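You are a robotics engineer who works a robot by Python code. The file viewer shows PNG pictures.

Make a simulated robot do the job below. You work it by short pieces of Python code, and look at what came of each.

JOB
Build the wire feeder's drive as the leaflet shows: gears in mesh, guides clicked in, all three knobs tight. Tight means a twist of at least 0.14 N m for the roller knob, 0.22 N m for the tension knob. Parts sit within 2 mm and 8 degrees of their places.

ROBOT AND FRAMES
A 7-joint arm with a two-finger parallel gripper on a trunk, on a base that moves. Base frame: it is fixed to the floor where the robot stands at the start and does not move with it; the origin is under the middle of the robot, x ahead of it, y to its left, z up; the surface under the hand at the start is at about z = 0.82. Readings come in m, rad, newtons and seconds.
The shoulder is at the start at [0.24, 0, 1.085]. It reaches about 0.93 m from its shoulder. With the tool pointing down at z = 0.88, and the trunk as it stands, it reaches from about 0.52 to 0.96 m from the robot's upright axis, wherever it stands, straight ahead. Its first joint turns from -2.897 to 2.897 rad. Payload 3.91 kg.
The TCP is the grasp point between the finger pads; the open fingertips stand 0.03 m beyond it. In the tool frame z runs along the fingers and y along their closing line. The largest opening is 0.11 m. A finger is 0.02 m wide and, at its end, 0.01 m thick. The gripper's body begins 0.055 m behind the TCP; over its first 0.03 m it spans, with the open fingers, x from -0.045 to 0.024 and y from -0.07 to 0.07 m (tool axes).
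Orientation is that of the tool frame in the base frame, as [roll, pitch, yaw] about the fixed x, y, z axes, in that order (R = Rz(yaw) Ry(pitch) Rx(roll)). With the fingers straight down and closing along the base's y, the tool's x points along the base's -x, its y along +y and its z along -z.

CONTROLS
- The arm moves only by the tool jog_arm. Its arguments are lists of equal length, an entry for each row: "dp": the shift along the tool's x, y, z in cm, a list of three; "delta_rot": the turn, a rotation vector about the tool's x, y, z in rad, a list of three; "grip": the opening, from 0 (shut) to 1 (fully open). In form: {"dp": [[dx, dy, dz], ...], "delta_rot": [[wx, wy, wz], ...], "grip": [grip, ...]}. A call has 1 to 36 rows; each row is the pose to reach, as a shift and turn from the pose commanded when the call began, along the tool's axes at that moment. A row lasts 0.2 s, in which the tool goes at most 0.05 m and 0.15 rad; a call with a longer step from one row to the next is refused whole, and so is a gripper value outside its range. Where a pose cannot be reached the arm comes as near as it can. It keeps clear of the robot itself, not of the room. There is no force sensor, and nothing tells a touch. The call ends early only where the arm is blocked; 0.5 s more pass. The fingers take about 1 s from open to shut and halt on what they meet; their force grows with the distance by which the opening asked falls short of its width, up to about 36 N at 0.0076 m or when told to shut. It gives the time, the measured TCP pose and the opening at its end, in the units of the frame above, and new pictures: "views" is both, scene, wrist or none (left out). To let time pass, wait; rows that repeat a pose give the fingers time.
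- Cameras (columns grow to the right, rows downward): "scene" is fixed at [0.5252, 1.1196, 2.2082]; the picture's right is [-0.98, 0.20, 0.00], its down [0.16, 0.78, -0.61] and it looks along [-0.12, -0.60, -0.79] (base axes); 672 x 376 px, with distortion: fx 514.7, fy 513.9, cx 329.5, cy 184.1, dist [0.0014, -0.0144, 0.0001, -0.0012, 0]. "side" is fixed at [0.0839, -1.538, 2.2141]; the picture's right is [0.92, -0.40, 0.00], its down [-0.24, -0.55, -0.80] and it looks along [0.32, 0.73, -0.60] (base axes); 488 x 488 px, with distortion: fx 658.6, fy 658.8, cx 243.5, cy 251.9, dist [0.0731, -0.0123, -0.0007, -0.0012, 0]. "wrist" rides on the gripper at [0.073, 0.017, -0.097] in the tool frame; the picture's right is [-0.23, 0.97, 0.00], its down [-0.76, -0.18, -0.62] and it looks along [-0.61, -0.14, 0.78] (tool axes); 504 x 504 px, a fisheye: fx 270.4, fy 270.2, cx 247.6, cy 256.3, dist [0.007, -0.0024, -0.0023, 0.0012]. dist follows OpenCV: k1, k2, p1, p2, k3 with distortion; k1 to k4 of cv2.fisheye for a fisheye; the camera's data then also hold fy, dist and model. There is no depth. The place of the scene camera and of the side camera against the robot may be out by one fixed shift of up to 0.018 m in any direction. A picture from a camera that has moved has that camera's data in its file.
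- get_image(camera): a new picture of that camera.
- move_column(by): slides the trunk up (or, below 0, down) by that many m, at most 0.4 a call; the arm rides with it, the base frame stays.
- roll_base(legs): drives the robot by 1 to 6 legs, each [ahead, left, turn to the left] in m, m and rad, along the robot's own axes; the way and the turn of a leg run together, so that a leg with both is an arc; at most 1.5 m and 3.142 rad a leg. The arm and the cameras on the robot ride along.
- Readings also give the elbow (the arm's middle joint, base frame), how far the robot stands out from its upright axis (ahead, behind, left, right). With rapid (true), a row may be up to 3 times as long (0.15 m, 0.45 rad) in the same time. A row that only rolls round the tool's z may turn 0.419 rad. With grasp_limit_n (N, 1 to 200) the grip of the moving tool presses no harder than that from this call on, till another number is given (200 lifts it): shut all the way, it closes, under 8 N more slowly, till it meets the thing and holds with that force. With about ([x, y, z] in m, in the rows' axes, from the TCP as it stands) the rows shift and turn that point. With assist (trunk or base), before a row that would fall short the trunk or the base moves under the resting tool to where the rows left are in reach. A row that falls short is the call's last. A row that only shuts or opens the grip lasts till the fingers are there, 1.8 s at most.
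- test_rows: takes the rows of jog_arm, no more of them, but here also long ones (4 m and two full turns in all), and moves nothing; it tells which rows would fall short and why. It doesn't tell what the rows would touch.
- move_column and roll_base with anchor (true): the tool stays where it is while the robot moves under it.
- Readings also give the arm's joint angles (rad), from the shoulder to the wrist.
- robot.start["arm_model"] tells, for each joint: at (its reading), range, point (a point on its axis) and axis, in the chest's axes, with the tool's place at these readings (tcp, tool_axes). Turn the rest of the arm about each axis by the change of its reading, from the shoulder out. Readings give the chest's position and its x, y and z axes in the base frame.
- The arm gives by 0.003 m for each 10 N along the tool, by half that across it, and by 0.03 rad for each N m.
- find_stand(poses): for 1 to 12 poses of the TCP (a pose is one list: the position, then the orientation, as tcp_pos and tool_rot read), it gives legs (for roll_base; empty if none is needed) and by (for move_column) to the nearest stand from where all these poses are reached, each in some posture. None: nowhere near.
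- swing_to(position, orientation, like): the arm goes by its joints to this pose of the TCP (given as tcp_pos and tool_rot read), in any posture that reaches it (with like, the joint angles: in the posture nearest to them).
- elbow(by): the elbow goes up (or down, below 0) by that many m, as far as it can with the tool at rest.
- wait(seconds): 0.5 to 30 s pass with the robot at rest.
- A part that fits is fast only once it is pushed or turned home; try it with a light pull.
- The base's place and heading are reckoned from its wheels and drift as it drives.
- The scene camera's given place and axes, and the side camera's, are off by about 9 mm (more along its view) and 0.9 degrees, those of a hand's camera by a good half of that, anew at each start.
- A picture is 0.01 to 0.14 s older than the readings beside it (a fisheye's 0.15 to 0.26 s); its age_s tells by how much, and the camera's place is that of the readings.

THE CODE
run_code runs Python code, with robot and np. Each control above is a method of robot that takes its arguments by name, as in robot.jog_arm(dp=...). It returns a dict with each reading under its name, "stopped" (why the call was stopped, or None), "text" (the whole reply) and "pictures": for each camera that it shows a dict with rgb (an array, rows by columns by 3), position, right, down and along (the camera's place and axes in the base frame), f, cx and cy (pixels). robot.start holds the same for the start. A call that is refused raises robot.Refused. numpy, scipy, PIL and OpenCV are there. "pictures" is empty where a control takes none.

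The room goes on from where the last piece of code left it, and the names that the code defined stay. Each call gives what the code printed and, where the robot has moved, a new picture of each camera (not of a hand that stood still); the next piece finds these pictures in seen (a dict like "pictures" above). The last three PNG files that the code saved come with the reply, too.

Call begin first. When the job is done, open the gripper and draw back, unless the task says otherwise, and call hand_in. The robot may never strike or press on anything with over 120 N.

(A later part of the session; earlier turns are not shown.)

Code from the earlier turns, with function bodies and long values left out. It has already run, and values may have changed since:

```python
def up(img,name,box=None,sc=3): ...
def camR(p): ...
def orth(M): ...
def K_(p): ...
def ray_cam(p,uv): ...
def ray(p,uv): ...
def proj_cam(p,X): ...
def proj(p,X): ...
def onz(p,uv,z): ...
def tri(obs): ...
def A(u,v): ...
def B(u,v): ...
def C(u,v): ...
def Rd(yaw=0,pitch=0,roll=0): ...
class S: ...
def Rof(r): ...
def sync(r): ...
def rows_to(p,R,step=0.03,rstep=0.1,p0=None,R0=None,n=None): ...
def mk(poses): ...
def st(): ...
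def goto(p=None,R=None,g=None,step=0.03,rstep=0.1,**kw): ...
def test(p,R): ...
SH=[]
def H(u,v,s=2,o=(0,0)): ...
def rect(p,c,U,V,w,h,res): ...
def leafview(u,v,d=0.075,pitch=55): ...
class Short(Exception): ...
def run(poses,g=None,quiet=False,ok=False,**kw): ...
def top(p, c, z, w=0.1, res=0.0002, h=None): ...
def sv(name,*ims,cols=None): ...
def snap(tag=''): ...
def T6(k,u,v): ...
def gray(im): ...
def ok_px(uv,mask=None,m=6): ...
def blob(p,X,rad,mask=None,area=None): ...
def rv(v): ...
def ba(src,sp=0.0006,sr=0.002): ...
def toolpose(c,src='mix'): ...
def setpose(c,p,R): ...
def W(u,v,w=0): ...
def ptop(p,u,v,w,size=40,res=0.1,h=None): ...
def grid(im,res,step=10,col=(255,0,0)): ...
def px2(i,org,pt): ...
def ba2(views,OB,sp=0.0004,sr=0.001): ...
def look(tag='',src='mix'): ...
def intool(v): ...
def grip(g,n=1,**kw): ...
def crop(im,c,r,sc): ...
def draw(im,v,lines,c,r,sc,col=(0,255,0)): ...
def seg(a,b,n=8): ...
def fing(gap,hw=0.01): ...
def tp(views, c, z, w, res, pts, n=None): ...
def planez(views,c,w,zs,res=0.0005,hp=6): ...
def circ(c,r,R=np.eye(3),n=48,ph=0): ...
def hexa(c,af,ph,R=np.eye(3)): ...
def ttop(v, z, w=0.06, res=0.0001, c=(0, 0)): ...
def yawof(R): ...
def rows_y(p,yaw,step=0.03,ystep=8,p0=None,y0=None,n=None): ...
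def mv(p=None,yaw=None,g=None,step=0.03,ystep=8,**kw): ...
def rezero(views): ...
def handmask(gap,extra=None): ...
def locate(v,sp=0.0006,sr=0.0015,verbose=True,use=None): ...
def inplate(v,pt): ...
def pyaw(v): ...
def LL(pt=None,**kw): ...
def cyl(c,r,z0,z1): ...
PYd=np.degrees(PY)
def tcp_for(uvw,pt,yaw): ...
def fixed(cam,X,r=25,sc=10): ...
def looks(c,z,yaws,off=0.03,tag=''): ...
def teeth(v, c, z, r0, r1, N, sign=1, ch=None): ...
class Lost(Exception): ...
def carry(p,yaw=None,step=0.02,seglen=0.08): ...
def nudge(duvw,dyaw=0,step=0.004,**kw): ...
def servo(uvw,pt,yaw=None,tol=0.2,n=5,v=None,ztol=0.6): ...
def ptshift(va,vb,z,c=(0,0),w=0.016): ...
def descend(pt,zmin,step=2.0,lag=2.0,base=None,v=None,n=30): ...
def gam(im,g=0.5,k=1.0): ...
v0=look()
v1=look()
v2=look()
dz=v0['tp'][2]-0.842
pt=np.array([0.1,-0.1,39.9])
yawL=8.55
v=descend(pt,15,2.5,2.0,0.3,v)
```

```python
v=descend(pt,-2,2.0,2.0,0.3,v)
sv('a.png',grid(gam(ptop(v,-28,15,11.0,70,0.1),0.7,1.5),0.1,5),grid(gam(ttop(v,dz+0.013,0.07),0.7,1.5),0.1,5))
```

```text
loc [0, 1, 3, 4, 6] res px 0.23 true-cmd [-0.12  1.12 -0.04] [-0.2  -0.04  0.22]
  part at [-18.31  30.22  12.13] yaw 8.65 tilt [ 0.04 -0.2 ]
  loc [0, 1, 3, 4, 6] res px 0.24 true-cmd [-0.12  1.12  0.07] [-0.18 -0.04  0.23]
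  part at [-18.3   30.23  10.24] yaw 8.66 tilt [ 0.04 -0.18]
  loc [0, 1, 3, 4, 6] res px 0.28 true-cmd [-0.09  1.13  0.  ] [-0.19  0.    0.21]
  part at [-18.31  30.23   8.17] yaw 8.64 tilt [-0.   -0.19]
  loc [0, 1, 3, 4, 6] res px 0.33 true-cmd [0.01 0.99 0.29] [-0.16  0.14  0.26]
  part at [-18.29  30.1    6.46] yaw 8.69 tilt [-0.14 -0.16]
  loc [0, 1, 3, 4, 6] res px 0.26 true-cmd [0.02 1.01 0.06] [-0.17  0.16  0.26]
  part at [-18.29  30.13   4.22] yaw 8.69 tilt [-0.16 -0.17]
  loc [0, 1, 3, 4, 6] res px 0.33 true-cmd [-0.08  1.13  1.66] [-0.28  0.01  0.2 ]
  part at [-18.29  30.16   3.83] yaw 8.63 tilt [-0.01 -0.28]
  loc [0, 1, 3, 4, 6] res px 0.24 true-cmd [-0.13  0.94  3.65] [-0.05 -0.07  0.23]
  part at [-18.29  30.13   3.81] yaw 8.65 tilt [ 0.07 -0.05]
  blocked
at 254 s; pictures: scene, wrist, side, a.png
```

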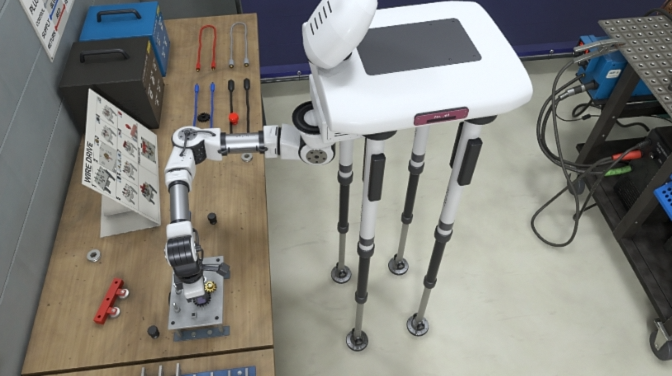

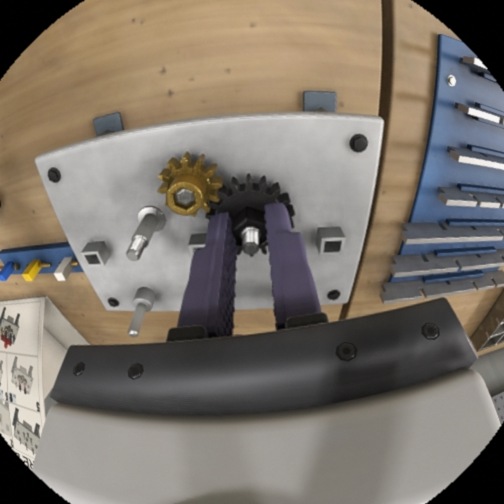

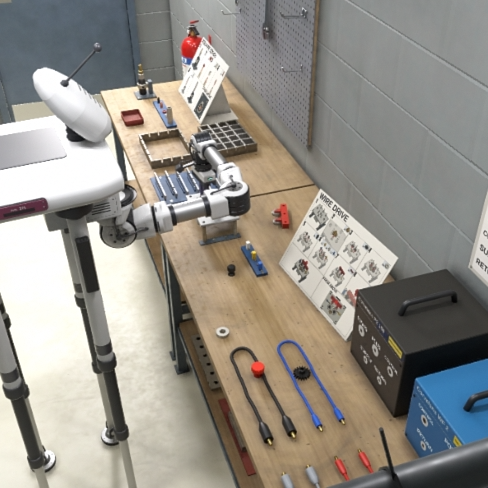

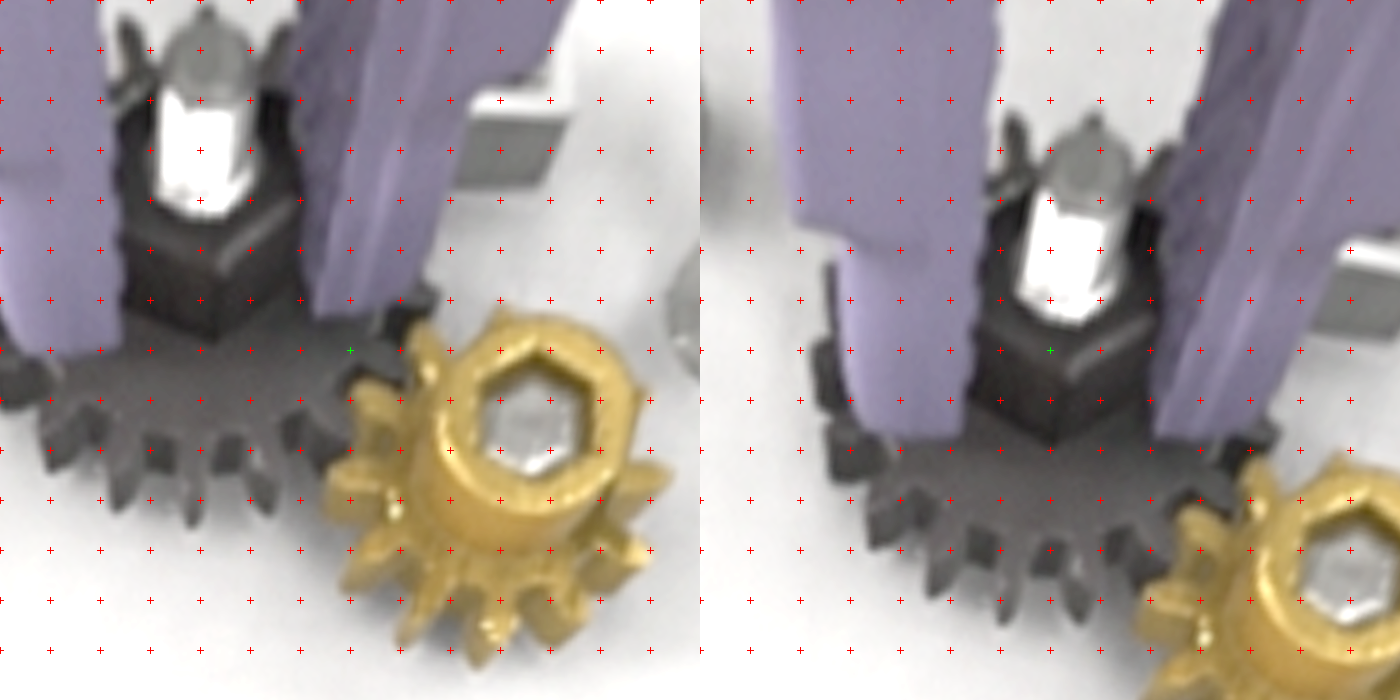

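```python
nudge((0,0,3)); grip(0.24,quiet=True); nudge((0,0,45),step=0.01); S.held=None
VS=[]
for y,d in ((PYd+60,(0,20,0)),(PYd-100,(0,0,0))):
    mv(W(-20+d[0],d[1],100),y,g=1.0,quiet=True); VS.append(LL())
sv('a.png',*[grid(gam(ptop(w,-22,20,z,70,0.12),0.7,1.5),0.12,5) for z in (22.5,11) for w in VS],cols=2)
mv(W(-40,0,130),PYd-60,quiet=True)
mv([0.72,-0.15,1.02],-60,step=0.04,quiet=True)
gB=np.array([0.722,-0.42])
mv([0.72,-0.38,0.96],-60,quiet=True)
VA=looks(gB,0.90,[-60,-140,-220])
sv('b.png',*[grid(gam(top(v,gB,0.842,0.07,0.00014),0.7,2.2),0.14,5) for v in VA])
```

```text
loc [0, 1, 2, 3, 4, 5, 6] res px 0.25 true-cmd [-0.51  0.21 -0.32] [-0.09 -0.07 -0.07]
  loc [0, 1, 2, 4, 5, 6] res px 0.18 true-cmd [0.03 0.01 0.04] [-0.2   0.04 -0.02]
t274 tcp [ 0.7359 -0.4451  0.9016] err mm [-1.1  0.9  1.6] deg [ 0.07 -0.13  0.09] gap 0.1098 q [ 1.52  1.55 -1.57  1.12 -1.59  1.56 -2.48]
t277 tcp [ 0.6985 -0.4391  0.9007] err mm [-0.5  0.2  0.7] deg [-0.22  0.04 -0.12] gap 0.1098 q [ 1.63  1.53 -1.55  1.28 -1.62  1.58 -1.05]
t280 tcp [ 0.6977 -0.4     0.9011] err mm [-1.3  0.7  1.1] deg [-0.14 -0.03 -0.11] gap 0.1098 q [ 1.68  1.5  -1.54  1.44 -1.64  1.6   0.46]
at 279 s; pictures: scene, wrist, side, a.png, b.png
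```

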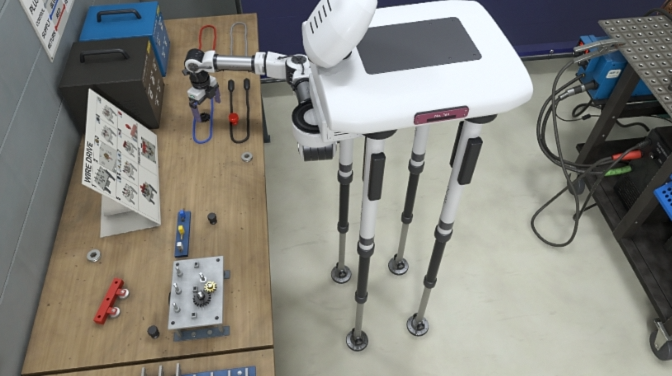

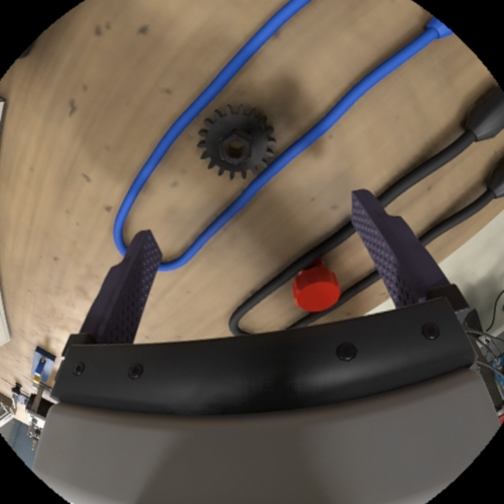

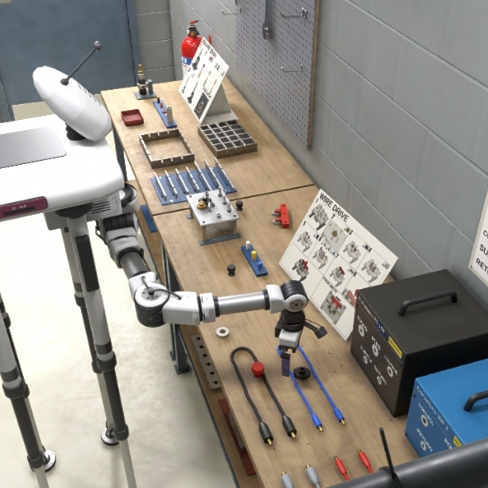

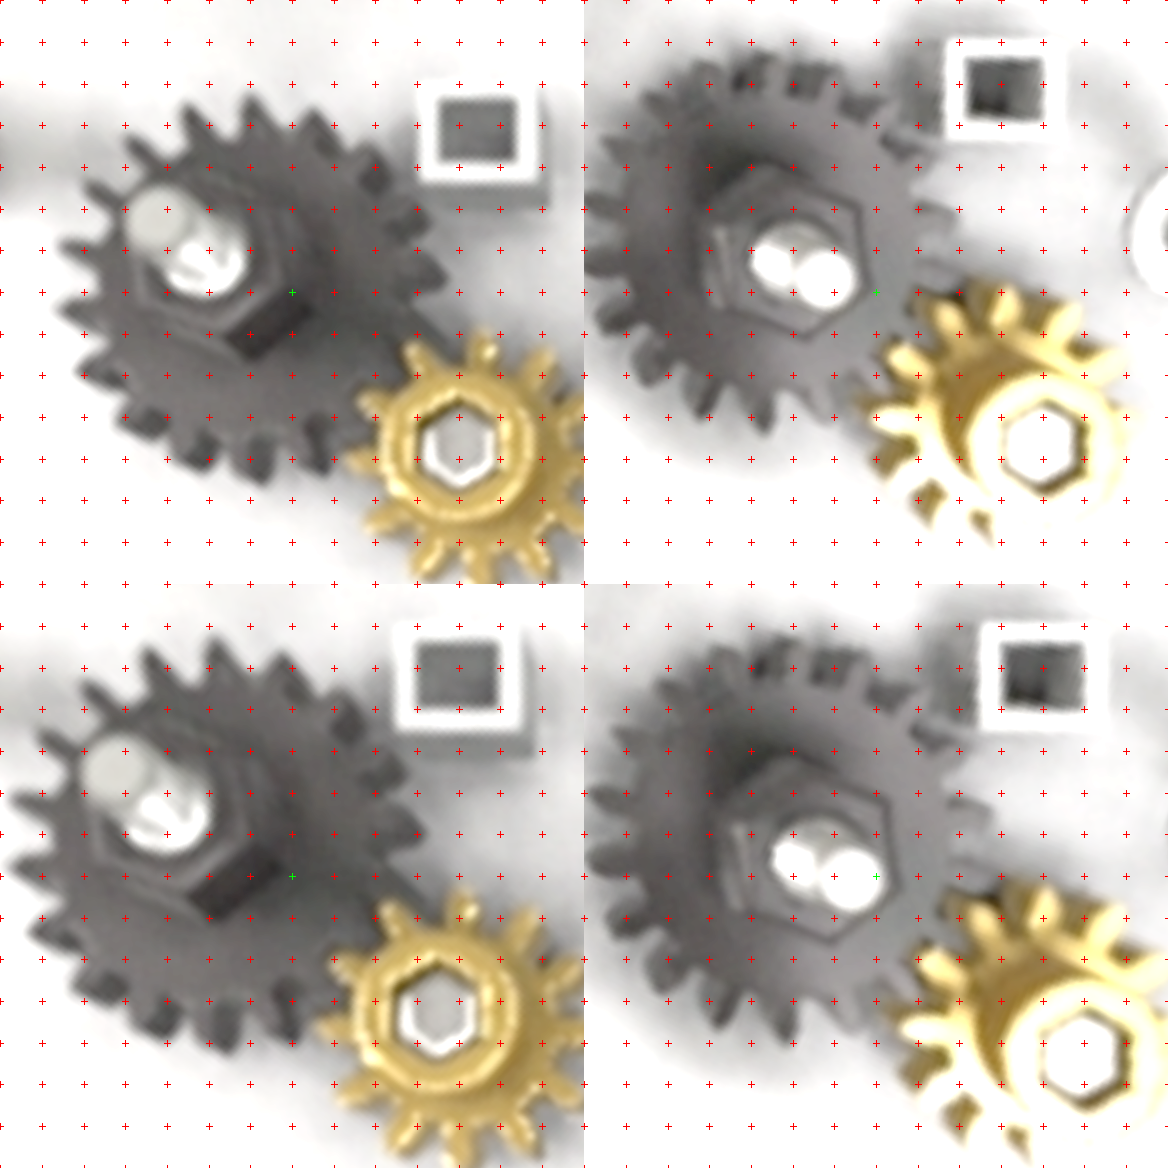

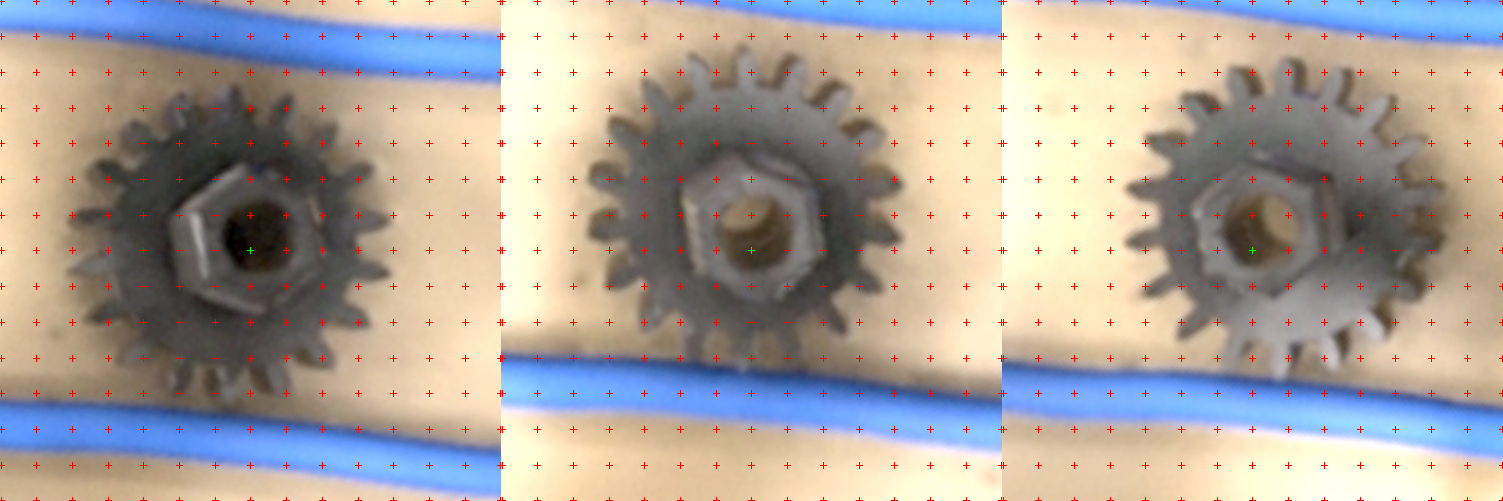

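```python
X,e=tp(VA,gB,0.842,0.07,0.00014,[(260,234),(751,232),(1261,229)]); print(X,e); gB=X[:2]
print([np.round(teeth(v,gB,0.829,0.0205,0.0235,18,-1),1) for v in VA])
mv([gB[0],gB[1],0.89],9.5-120,g=0.30,quiet=True)
mv([gB[0],gB[1],0.8602],step=0.007); v=look(); print(v['tp'])
dz=v['tp'][2]-0.842
sv('a.png',grid(gam(ttop(v,dz,0.06),0.7,2),0.1,5),grid(gam(ttop(v,dz+0.013,0.06),0.7,2),0.1,5))
```

```text
[ 0.7245 -0.4209  0.8415] [array([ 0.7, -0.9]), array([1.4, 0.5]), array([0.3, 0.7])]
[array([-1.7,  3.2]), array([-1.2,  3.5]), array([-2.9,  2.8])]
t284 tcp [ 0.7239 -0.4208  0.8623] err mm [-0.6  0.1  2.1] deg [ 0.1  -0.07 -0.17] gap 0.0325 q [ 1.58  1.51 -1.61  1.27 -1.62  1.52 -1.52]
[ 0.7238 -0.421   0.8612]
at 285 s; pictures: scene, wrist, side, a.png
```

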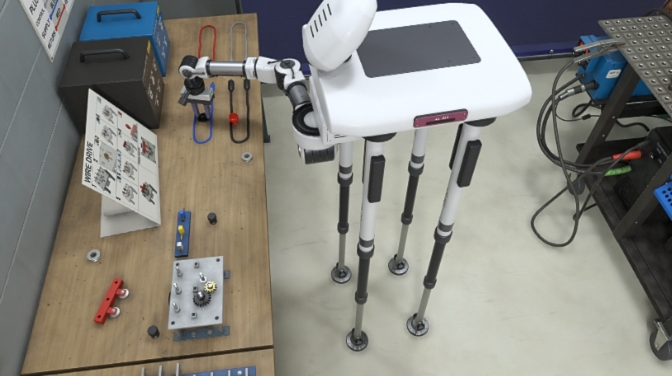

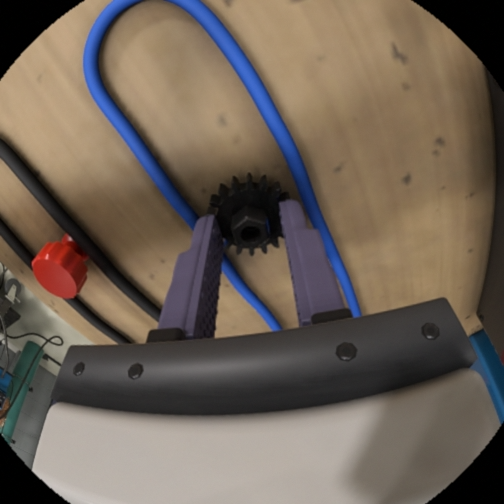

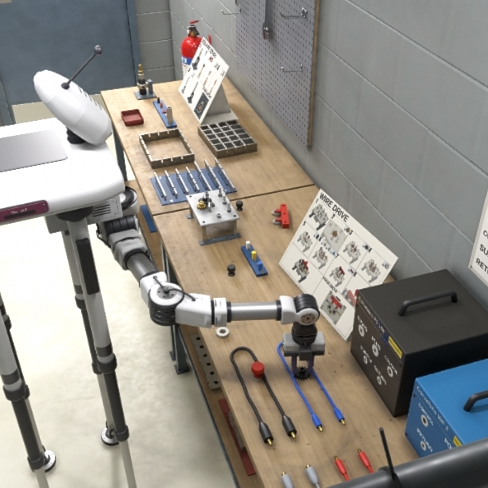

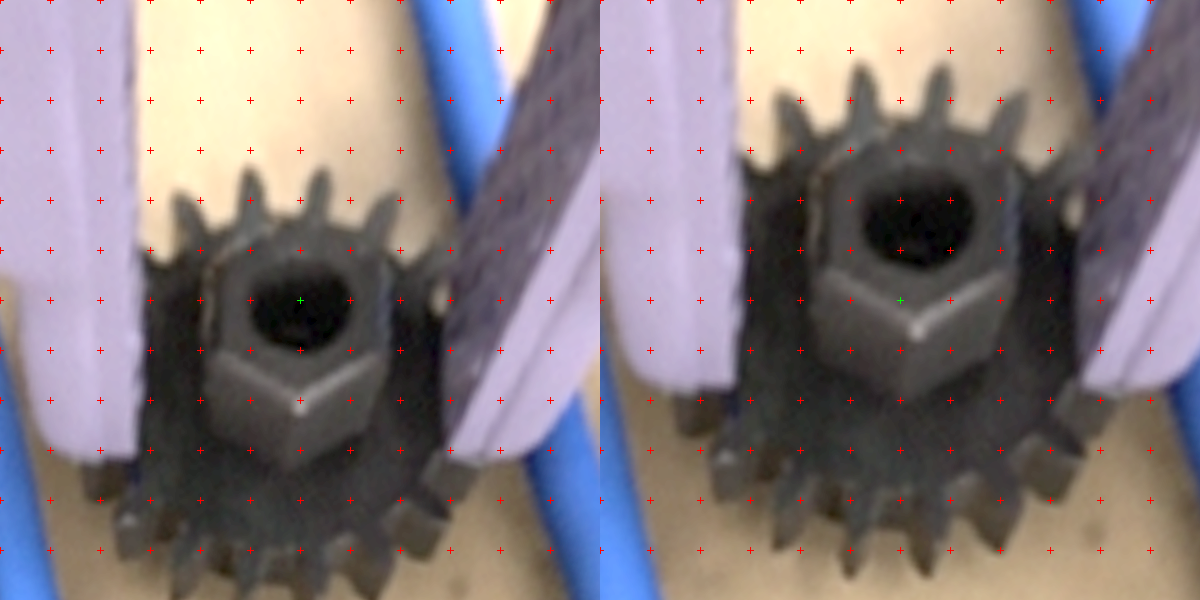

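```python
grip(0.21,quiet=True); grip(0.0); v0=look(); print(v0['tp'])
carry(S.p+[0,0,0.028],step=0.005); v1=look()
dz=v0['tp'][2]-0.842; print(dz)
pt=np.array([-0.1,-0.1,dz*1000+21]); S.held=[cyl((0,0),0.025,0.030,0.041)]
yawR=-8.55
carry([0.70,-0.20,0.89],-60)
carry([0.665,0.0,0.90],PYd+yawR)
carry([0.655,0.19,0.90])
carry([0.66,0.21,1.005],step=0.012,seglen=0.04)
carry(tcp_for((-18,-30,52),pt,PYd+yawR)); v=LL(pt)
nudge(np.array([-18,-30,40])-inplate(v,pt)); v=servo((-18,-30,39),pt,yawR,tol=0.5,n=3,ztol=1.2)
sv('a.png',crop(v['rgb'],(250,220),120,3),grid(gam(ttop(v,dz+0.013,0.072),0.7,1.5),0.1,5))
print(teeth(v,W(-40.5,0),W(0,0,11.3)[2],0.0125,0.0155,12,1,lambda im:im[...,0].astype(np.float32)-im[...,2])[0]-PYd)
```

```text
t286 tcp [ 0.7239 -0.4208  0.8624] err mm [-0.6  0.1  2.2] deg [ 0.1  -0.07 -0.17] gap 0.0175 q [ 1.58  1.51 -1.61  1.27 -1.62  1.52 -1.52]
[ 0.7238 -0.4211  0.8613]
t288 tcp [ 0.7247 -0.4199  0.8893] err mm [0.2 1.  1.1] deg [ 0.1  -0.07 -0.17] gap 0.0175 q [ 1.58  1.54 -1.58  1.28 -1.59  1.55 -1.51]
0.019254112001415025
t293 tcp [ 0.6989 -0.2003  0.892 ] err mm [-1.1 -0.3  2. ] deg [ 0.14 -0.02  0.15] gap 0.0175 q [ 1.71  1.54 -1.61  2.03 -1.61  1.55 -1.78]
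t297 tcp [0.6639 0.0003 0.9006] err mm [-1.1  0.3  0.6] deg [-0.13 -0.15 -0.25] gap 0.0175 q [ 1.48  1.54 -1.61  2.44 -1.62  1.57 -1.95]
t301 tcp [0.6534 0.1909 0.9018] err mm [-1.6  0.9  1.8] deg [ 0.01 -0.12  0.21] gap 0.0175 q [ 0.86  1.5  -1.62  2.44 -1.66  1.59 -1.34]
t304 tcp [0.6606 0.2125 1.0044] err mm [ 0.6  2.5 -0.6] deg [-0.11 -0.09  0.21] gap 0.0175 q [ 0.77  1.6  -1.34  2.38 -1.38  1.71 -1.29]
t307 tcp [0.7398 0.342  1.0008] err mm [-1.1 -0.6 -0.9] deg [ 0.01 -0.12  0.21] gap 0.0175 q [ 0.36  1.63 -1.43  1.94 -1.47  1.69 -1.34]
  loc [0, 1, 2, 4] res px 0.32 true-cmd [-0.72  0.25 -0.65] [-0.03 -0.    0.17]
  part at [-18.73 -29.83  51.35] yaw -8.38 tilt [ 0.   -0.03]
  loc [0, 1, 2, 4] res px 0.16 true-cmd [-1.15  1.27 -0.35] [-0.05  0.02  0.17]
  part at [-18.52 -29.03  40.31] yaw -8.38 tilt [-0.02 -0.05]
  loc [0, 1, 2, 4] res px 0.35 true-cmd [-0.67  1.36  0.21] [-0.17 -0.01 -0.19]
  part at [-17.51 -29.96  39.56] yaw -8.91 tilt [ 0.01 -0.17]
  loc [0, 1, 2, 4] res px 0.31 true-cmd [-0.12  1.35  0.38] [-0.16  0.06 -0.06]
  part at [-17.5  -29.96  39.17] yaw -8.43 tilt [-0.06 -0.16]
  loc [0, 1, 2, 4] res px 0.31 true-cmd [-0.53  1.55  0.05] [-0.12  0.08  0.08]
  part at [-18.44 -29.81  38.66] yaw -8.41 tilt [-0.08 -0.12]
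-0.5405561363810438
at 312 s; pictures: scene, wrist, side, a.png
```

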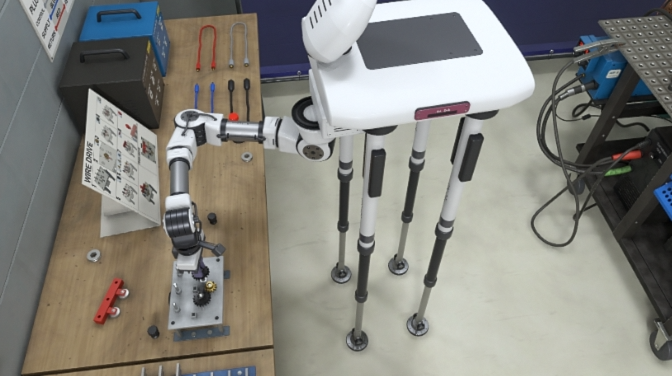

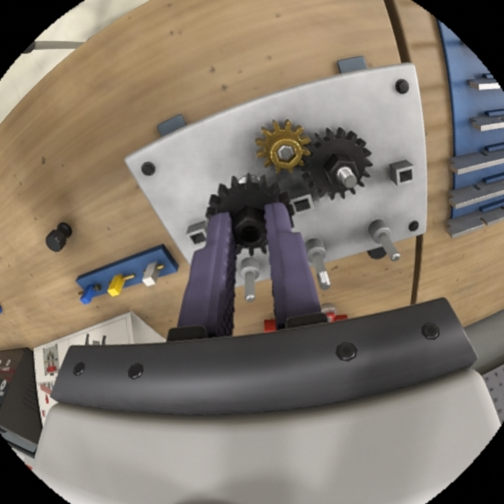

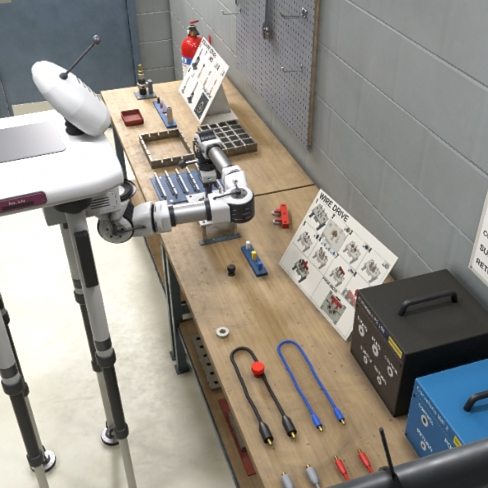

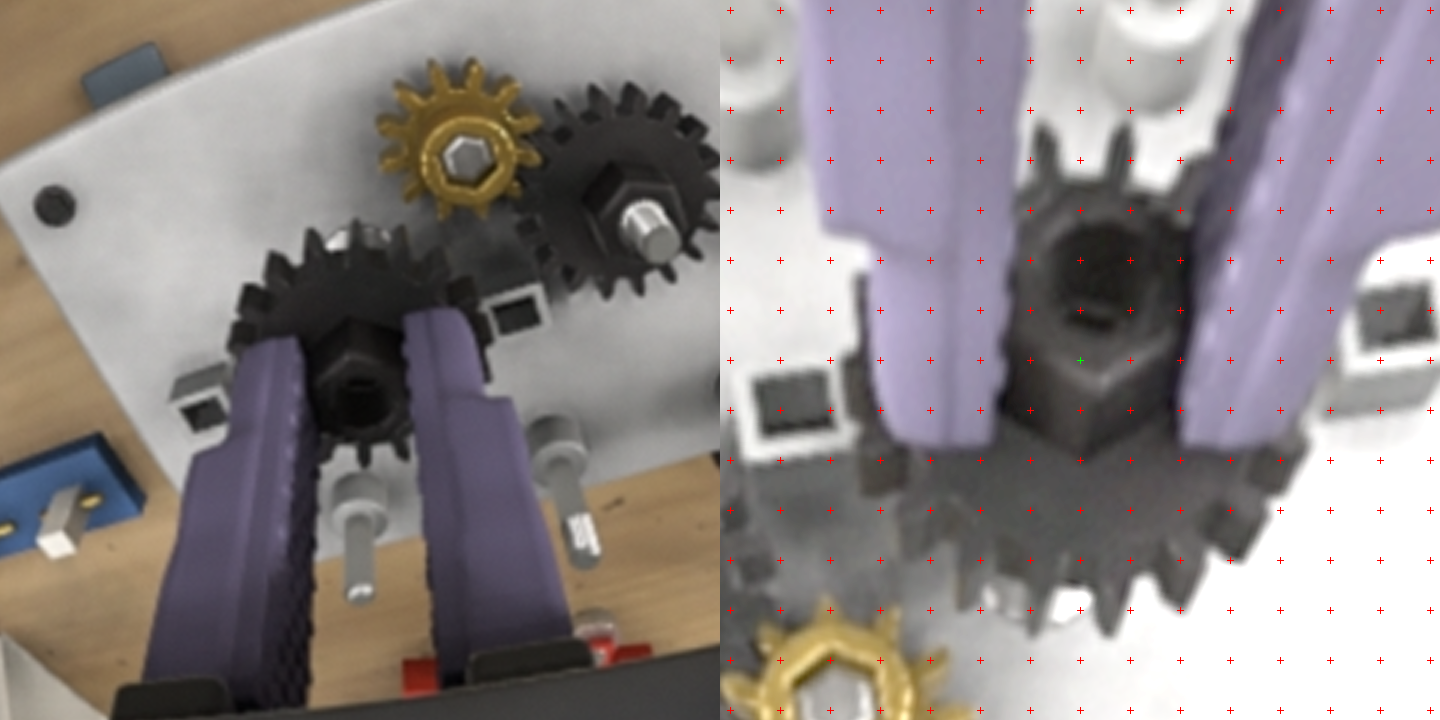

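```python
v=descend(pt,-2,2.5,2.0,0.3,v)
sv('a.png',grid(gam(ptop(v,-28,-15,11.0,70,0.1),0.7,1.5),0.1,5),grid(gam(ttop(v,dz+0.013,0.07),0.7,1.5),0.1,5))
```

```text
loc [0, 1, 2, 4] res px 0.24 true-cmd [0.47 1.3  0.05] [-0.1   0.06  0.06]
  part at [-17.42 -29.96  36.17] yaw -8.42 tilt [-0.06 -0.1 ]
  loc [0, 1, 2, 4] res px 0.28 true-cmd [0.31 0.41 0.1 ] [-0.13  0.08  0.07]
  part at [-17.51 -30.89  33.72] yaw -8.42 tilt [-0.08 -0.13]
  loc [0, 1, 2, 4] res px 0.26 true-cmd [-0.56  0.61 -0.36] [-0.11  0.07  0.07]
  part at [-18.39 -30.75  30.76] yaw -8.41 tilt [-0.07 -0.11]
  loc [0, 1, 2, 4] res px 0.28 true-cmd [-0.48  0.69 -0.27] [-0.13  0.08  0.08]
  part at [-18.33 -30.67  28.35] yaw -8.40 tilt [-0.08 -0.13]
  loc [0, 1, 2, 4] res px 0.3 true-cmd [-0.39  0.66 -0.32] [-0.11  0.09  0.08]
  part at [-18.24 -30.68  25.8 ] yaw -8.41 tilt [-0.09 -0.11]
  loc [0, 1, 2, 4, 5] res px 0.27 true-cmd [-0.43  1.08 -0.08] [ 0.11 -0.08  0.07]
  part at [-18.2  -30.11  23.54] yaw -8.42 tilt [0.08 0.11]
  loc [0, 1, 2, 4] res px 0.28 true-cmd [-0.18  0.99  1.  ] [0.11 0.01 0.07]
  part at [-18.01 -30.17  22.12] yaw -8.41 tilt [-0.01  0.11]
  loc [0, 1, 2, 4, 5] res px 0.31 true-cmd [-0.49  1.18  0.58] [ 0.06 -0.12  0.02]
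  part at [-18.24 -30.04  19.19] yaw -8.46 tilt [0.12 0.06]
  loc [0, 1, 2, 4, 5] res px 0.3 true-cmd [-0.26  0.97 -0.29] [ 0.12 -0.01  0.08]
  part at [-18.08 -30.19  15.83] yaw -8.41 tilt [0.01 0.12]
  loc [0, 1, 2, 4, 5] res px 0.28 true-cmd [-0.44  1.37 -0.27] [-0.19 -0.09 -0.  ]
  part at [-18.21 -30.02  13.35] yaw -8.49 tilt [ 0.09 -0.19]
  loc [0, 1, 2, 4] res px 0.32 true-cmd [-0.48  1.45  0.06] [-0.12 -0.08  0.06]
  part at [-18.26 -29.9   11.18] yaw -8.43 tilt [ 0.08 -0.12]
  loc [0, 1, 2, 4] res px 0.43 true-cmd [-0.34  1.23  0.38] [-0.06 -0.01  0.04]
  part at [-18.17 -30.07   9.  ] yaw -8.44 tilt [ 0.01 -0.06]
  loc [0, 1, 2, 4] res px 0.3 true-cmd [-0.2   0.9  -0.48] [0.12 0.01 0.09]
  part at [-18.02 -30.26   5.63] yaw -8.39 tilt [-0.01  0.12]
  loc [0, 1, 2, 4] res px 0.33 true-cmd [-0.12  0.93  0.03] [0.13 0.04 0.09]
  part at [-17.98 -30.22   3.65] yaw -8.40 tilt [-0.04  0.13]
  loc [0, 1, 2, 4] res px 0.32 true-cmd [-0.13  0.92  2.36] [0.14 0.04 0.08]
  part at [-17.98 -30.22   3.47] yaw -8.41 tilt [-0.04  0.14]
  blocked
at 328 s; pictures: scene, wrist, side, a.png
```

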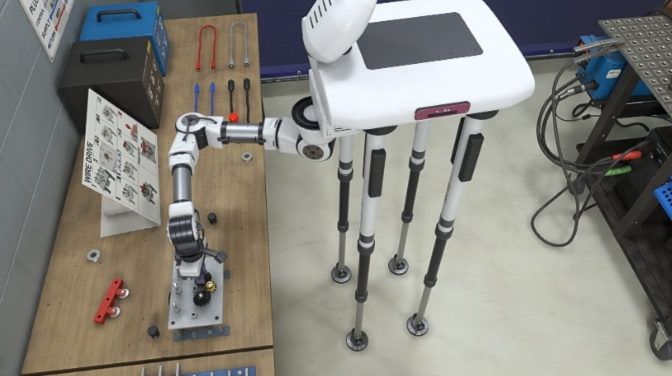

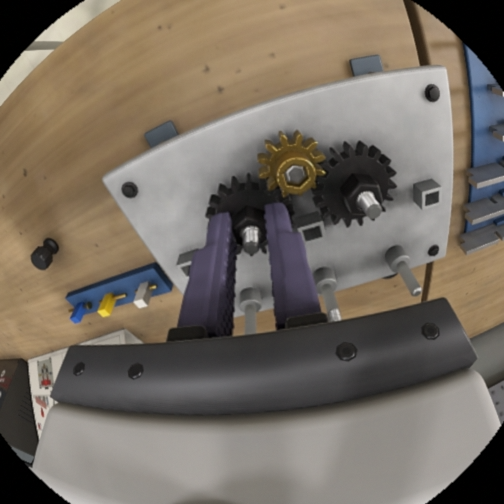

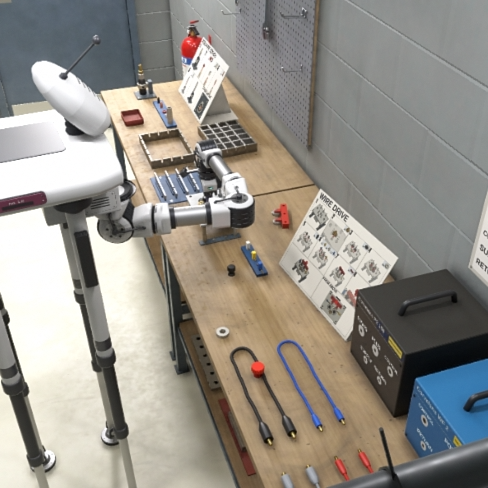

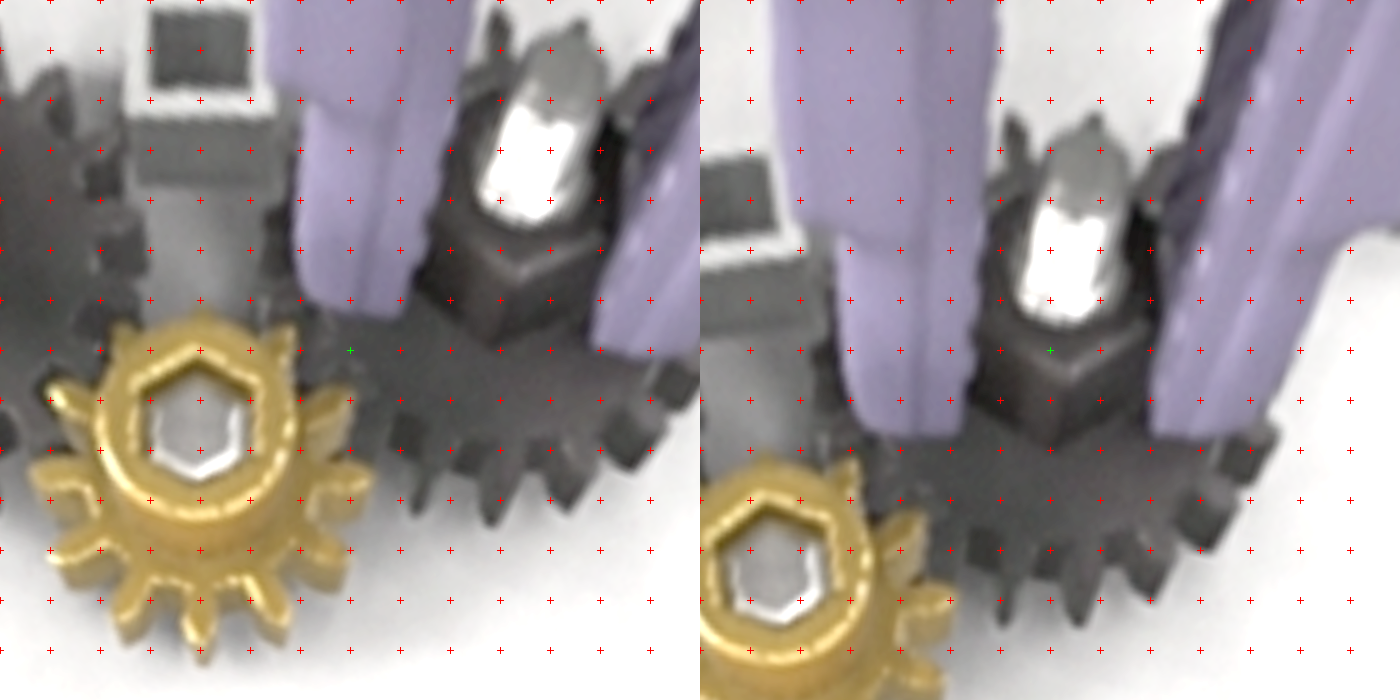

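```python
nudge((0,0,2.3)); grip(0.24,quiet=True); nudge((0,0,45),step=0.01); S.held=None
VG=[]
for y,d in ((PYd,(30,10,0)),(PYd-90,(0,-30,0))):
    mv(W(-20+d[0],d[1],100),y,g=1.0,quiet=True); VG.append(LL())
sv('a.png',*[grid(gam(ptop(w,-22,0,23,120,0.1,64),0.7,1.3),0.1,5) for w in VG],cols=1)
mv(W(-40,0,130),PYd-60,quiet=True)
mv([0.68,-0.1,1.02],-60,step=0.04,quiet=True)
r1=np.array([0.585,-0.185])
VA=looks(r1,0.895,[-30,-110,-190])
sv('b.png',*[grid(top(v,r1,0.833,0.07,0.00014),0.14,5) for v in VA])
```

```text
loc [0, 1, 4, 5, 6] res px 0.2 true-cmd [-1.77  1.55  0.23] [-0.08  0.2   0.04]
  loc [0, 1, 4, 5, 6] res px 0.21 true-cmd [-1.02 -1.07  0.05] [ 0.1  -0.11  0.06]
t341 tcp [ 0.6107 -0.199   0.8952] err mm [-0.3  1.   0.2] deg [ 0.02 -0.14 -0.06] gap 0.1103 q [ 1.97  1.46 -1.63  2.24 -1.69  1.59 -2.35]
t345 tcp [ 0.5722 -0.2133  0.8955] err mm [-2.5 -0.1  0.5] deg [-0.12  0.01 -0.16] gap 0.1103 q [ 2.05  1.79 -1.78  2.28 -1.53  1.27 -1.02]
STOPPED None time: 347.3
tcp_pos: [0.5559, -0.1828, 0.896]
tool_rot: [3.138, 0.002, -0.07]
finger_gap: 0.1103
joint angles: [2.054, 1.934, -1.843, 2.389, -1.508, 1.127, 0.342]
elbow: [0.2353, -0.2331, 1.252]
out of reach, approached as far as the arm can: row 10 (row 10: the arm would meet the robot's body; short by 0.003 m and 0.105 rad)
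joints allow a turn about the tool's z of: [0.175, 0.0]
trunk travel left (down, up): [-0.651, 0.032]
robot x, y, heading: [0.1165, 0.0851, -0.003]
stands out: [0.535, 0.34, 0.34, 0.382]
chest position: [0.2611, 0.0809, 1.1351]
chest axes: [[1.0, 0.0005, 0.0], [-0.0005, 1.0, 0.0], [0.0, 0.0, 1.0]]
Traceback (most recent call last):
  File "code47", line 10, in <module>
    VA=looks(r1,0.895,[-30,-110,-190])
  File "code28", line 11, in looks
    R=Rd(y,0); mv(np.array([c[0],c[1],z])-R[:,0]*off,y,quiet=True); out.append(look(tag)); st()
               ~~^^^^^^^^^^^^^^^^^^^^^^^^^^^^^^^^^^^^^^^^^^^^^^^^^
  File "code23", line 13, in mv
    try: r=run(rows[i:i+18],g,quiet=True,**kw)
           ~~~^^^^^^^^^^^^^^^^^^^^^^^^^^^^^^^^
  File "code9", line 12, in run
    raise Short()
Short
at 347 s; pictures: scene, wrist, side, a.png
```

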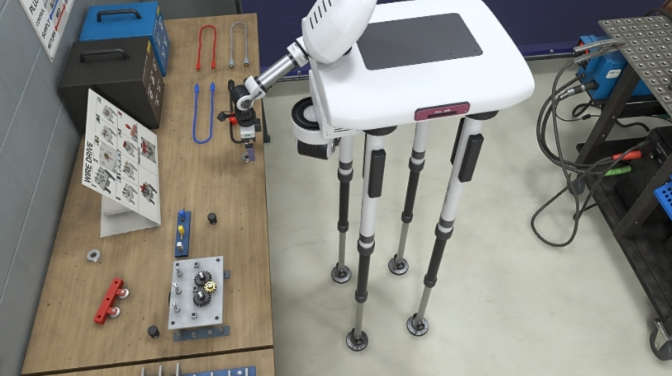

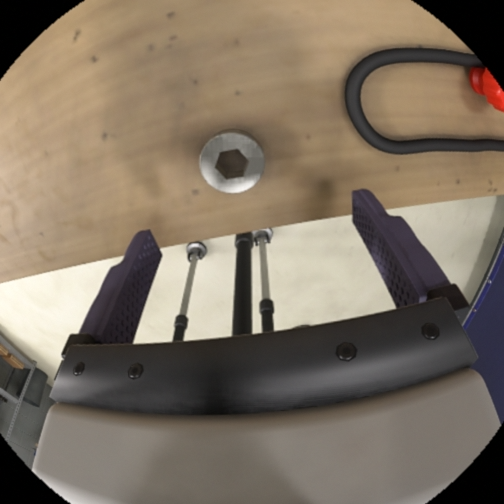

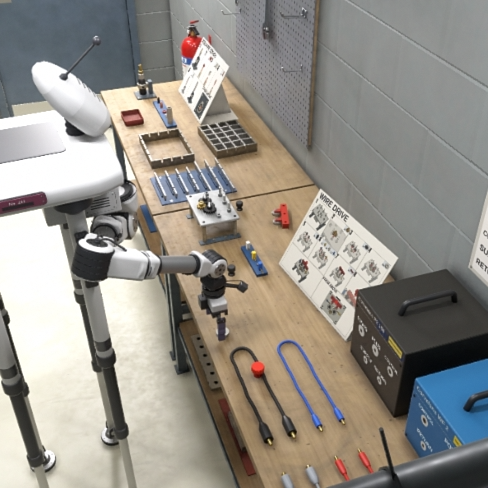

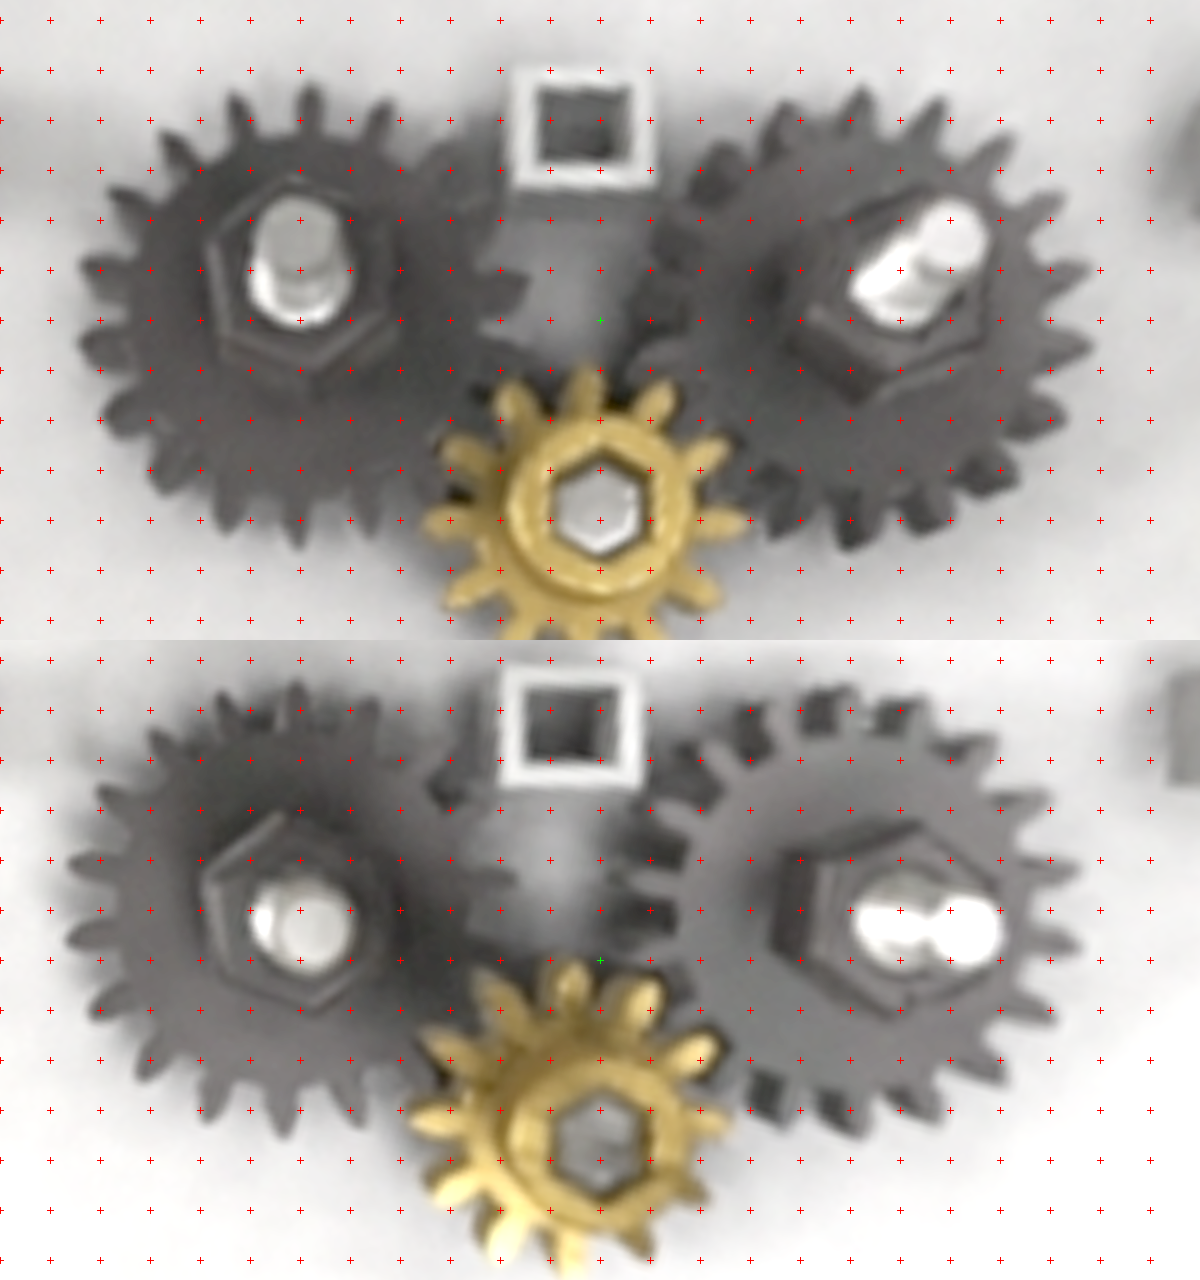

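```python
print(S.yaw)
def asview(c,src='mix'):
    v=setpose(c,*toolpose(c,src)); v['raw']=c; return v
VA=[asview(SH[-2]),asview(SH[-1]),look(src='meas')]
VV=[VA[-1]]
mv([0.59,-0.185,0.90],-150); VV.append(look(src='meas'))
mv([0.60,-0.185,0.89],-100); VV.append(look(src='meas'))
mv([0.60,-0.185,0.89],-60); VV.append(look(src='meas'))
rezero(VV)
VA=VA+VV[1:]
sv('b.png',*[grid(top(v,r1,0.833,0.07,0.00014),0.14,5) for v in VA],cols=3)
```

```text
-184.01070456591572
t349 tcp [ 0.5916 -0.1868  0.9   ] err mm [ 1.6 -1.8  0. ] deg [0.31 0.11 0.25] gap 0.1103 q [ 1.97  1.86 -1.8   2.31 -1.5   1.21 -0.23]
t351 tcp [ 0.6015 -0.1835  0.8887] err mm [ 1.5  1.5 -1.3] deg [ 0.4  -0.04 -0.07] gap 0.1103 q [ 1.94  1.82 -1.82  2.29 -1.54  1.22 -1.08]
t353 tcp [ 0.5996 -0.1826  0.8898] err mm [-0.4  2.4 -0.2] deg [ 0.33 -0.11  0.32] gap 0.1103 q [ 1.94  1.81 -1.81  2.3  -1.54  1.23 -1.78]
rezero [ 0.5665  0.2705 -0.6429] [ 0.2637 -0.0654  0.0311]
at 354 s; pictures: scene, wrist, side, b.png
```

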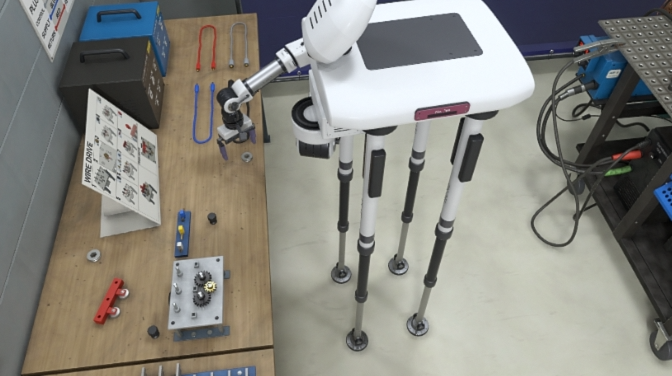

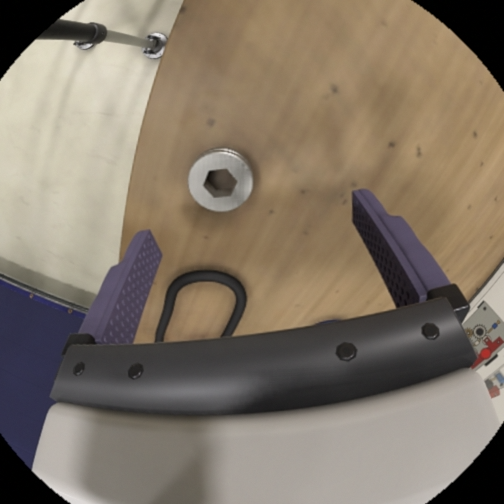

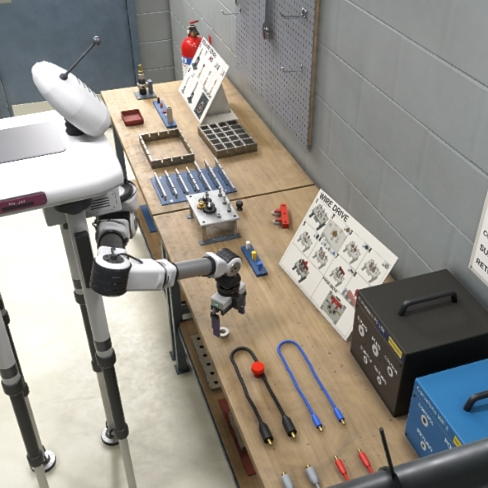

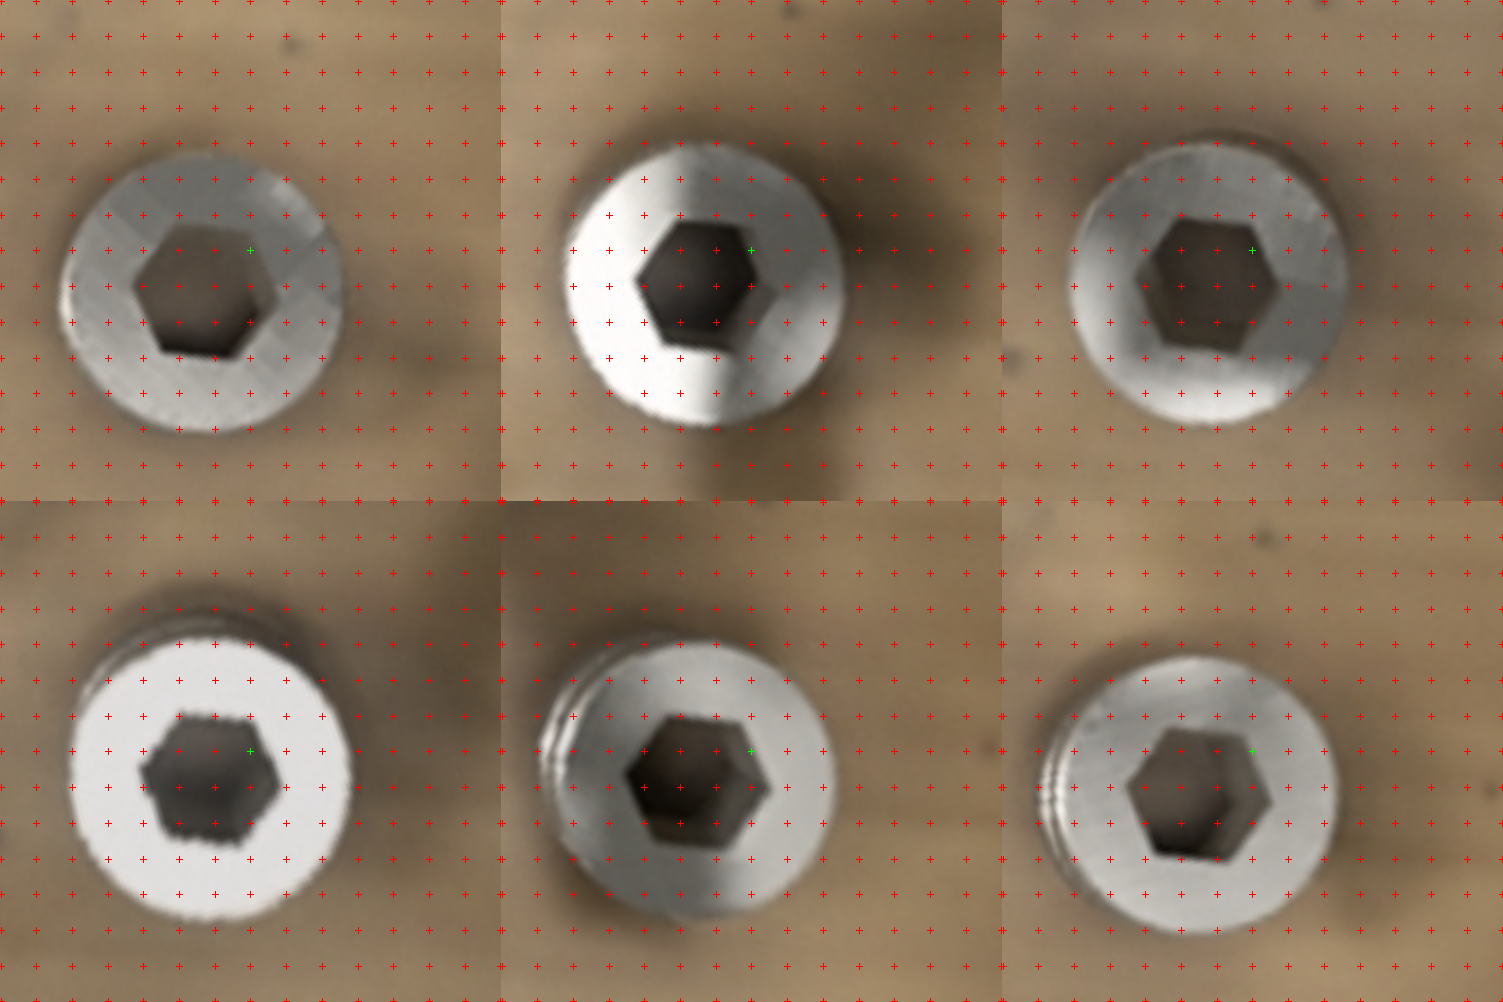

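```python
X,e=tp(VA,r1,0.833,0.07,0.00014,[(205,293),(707,286),(1208,285),(210,779),(698,782),(1200,794)]); print(X,e); r1=X[:2]; zr=X[2]
yw=-35.3-8.5
mv([r1[0],r1[1],0.88],yw,g=0.48,quiet=True)
mv([r1[0],r1[1],0.8535],step=0.007); v=look(); print(v['tp'])
dz=v['tp'][2]-zr
sv('a.png',grid(ttop(v,dz,0.07),0.1,5),crop(v['rgb'],(250,215),70,5))
```

```text
[ 0.5794 -0.1791  0.8302] [array([ 0.1, -0.2]), array([-0.2, -0.4]), array([ 1. , -0.6]), array([-0.9,  0. ]), array([-0.3,  0.6]), array([0.5, 0.3])]
t356 tcp [ 0.5796 -0.1779  0.8545] err mm [0.2 1.2 1. ] deg [-0.06 -0.11 -0.24] gap 0.0528 q [ 1.96  1.78 -1.91  2.34 -1.66  1.18 -2.02]
[ 0.5797 -0.1785  0.8538]
at 357 s; pictures: scene, wrist, side, a.png
```

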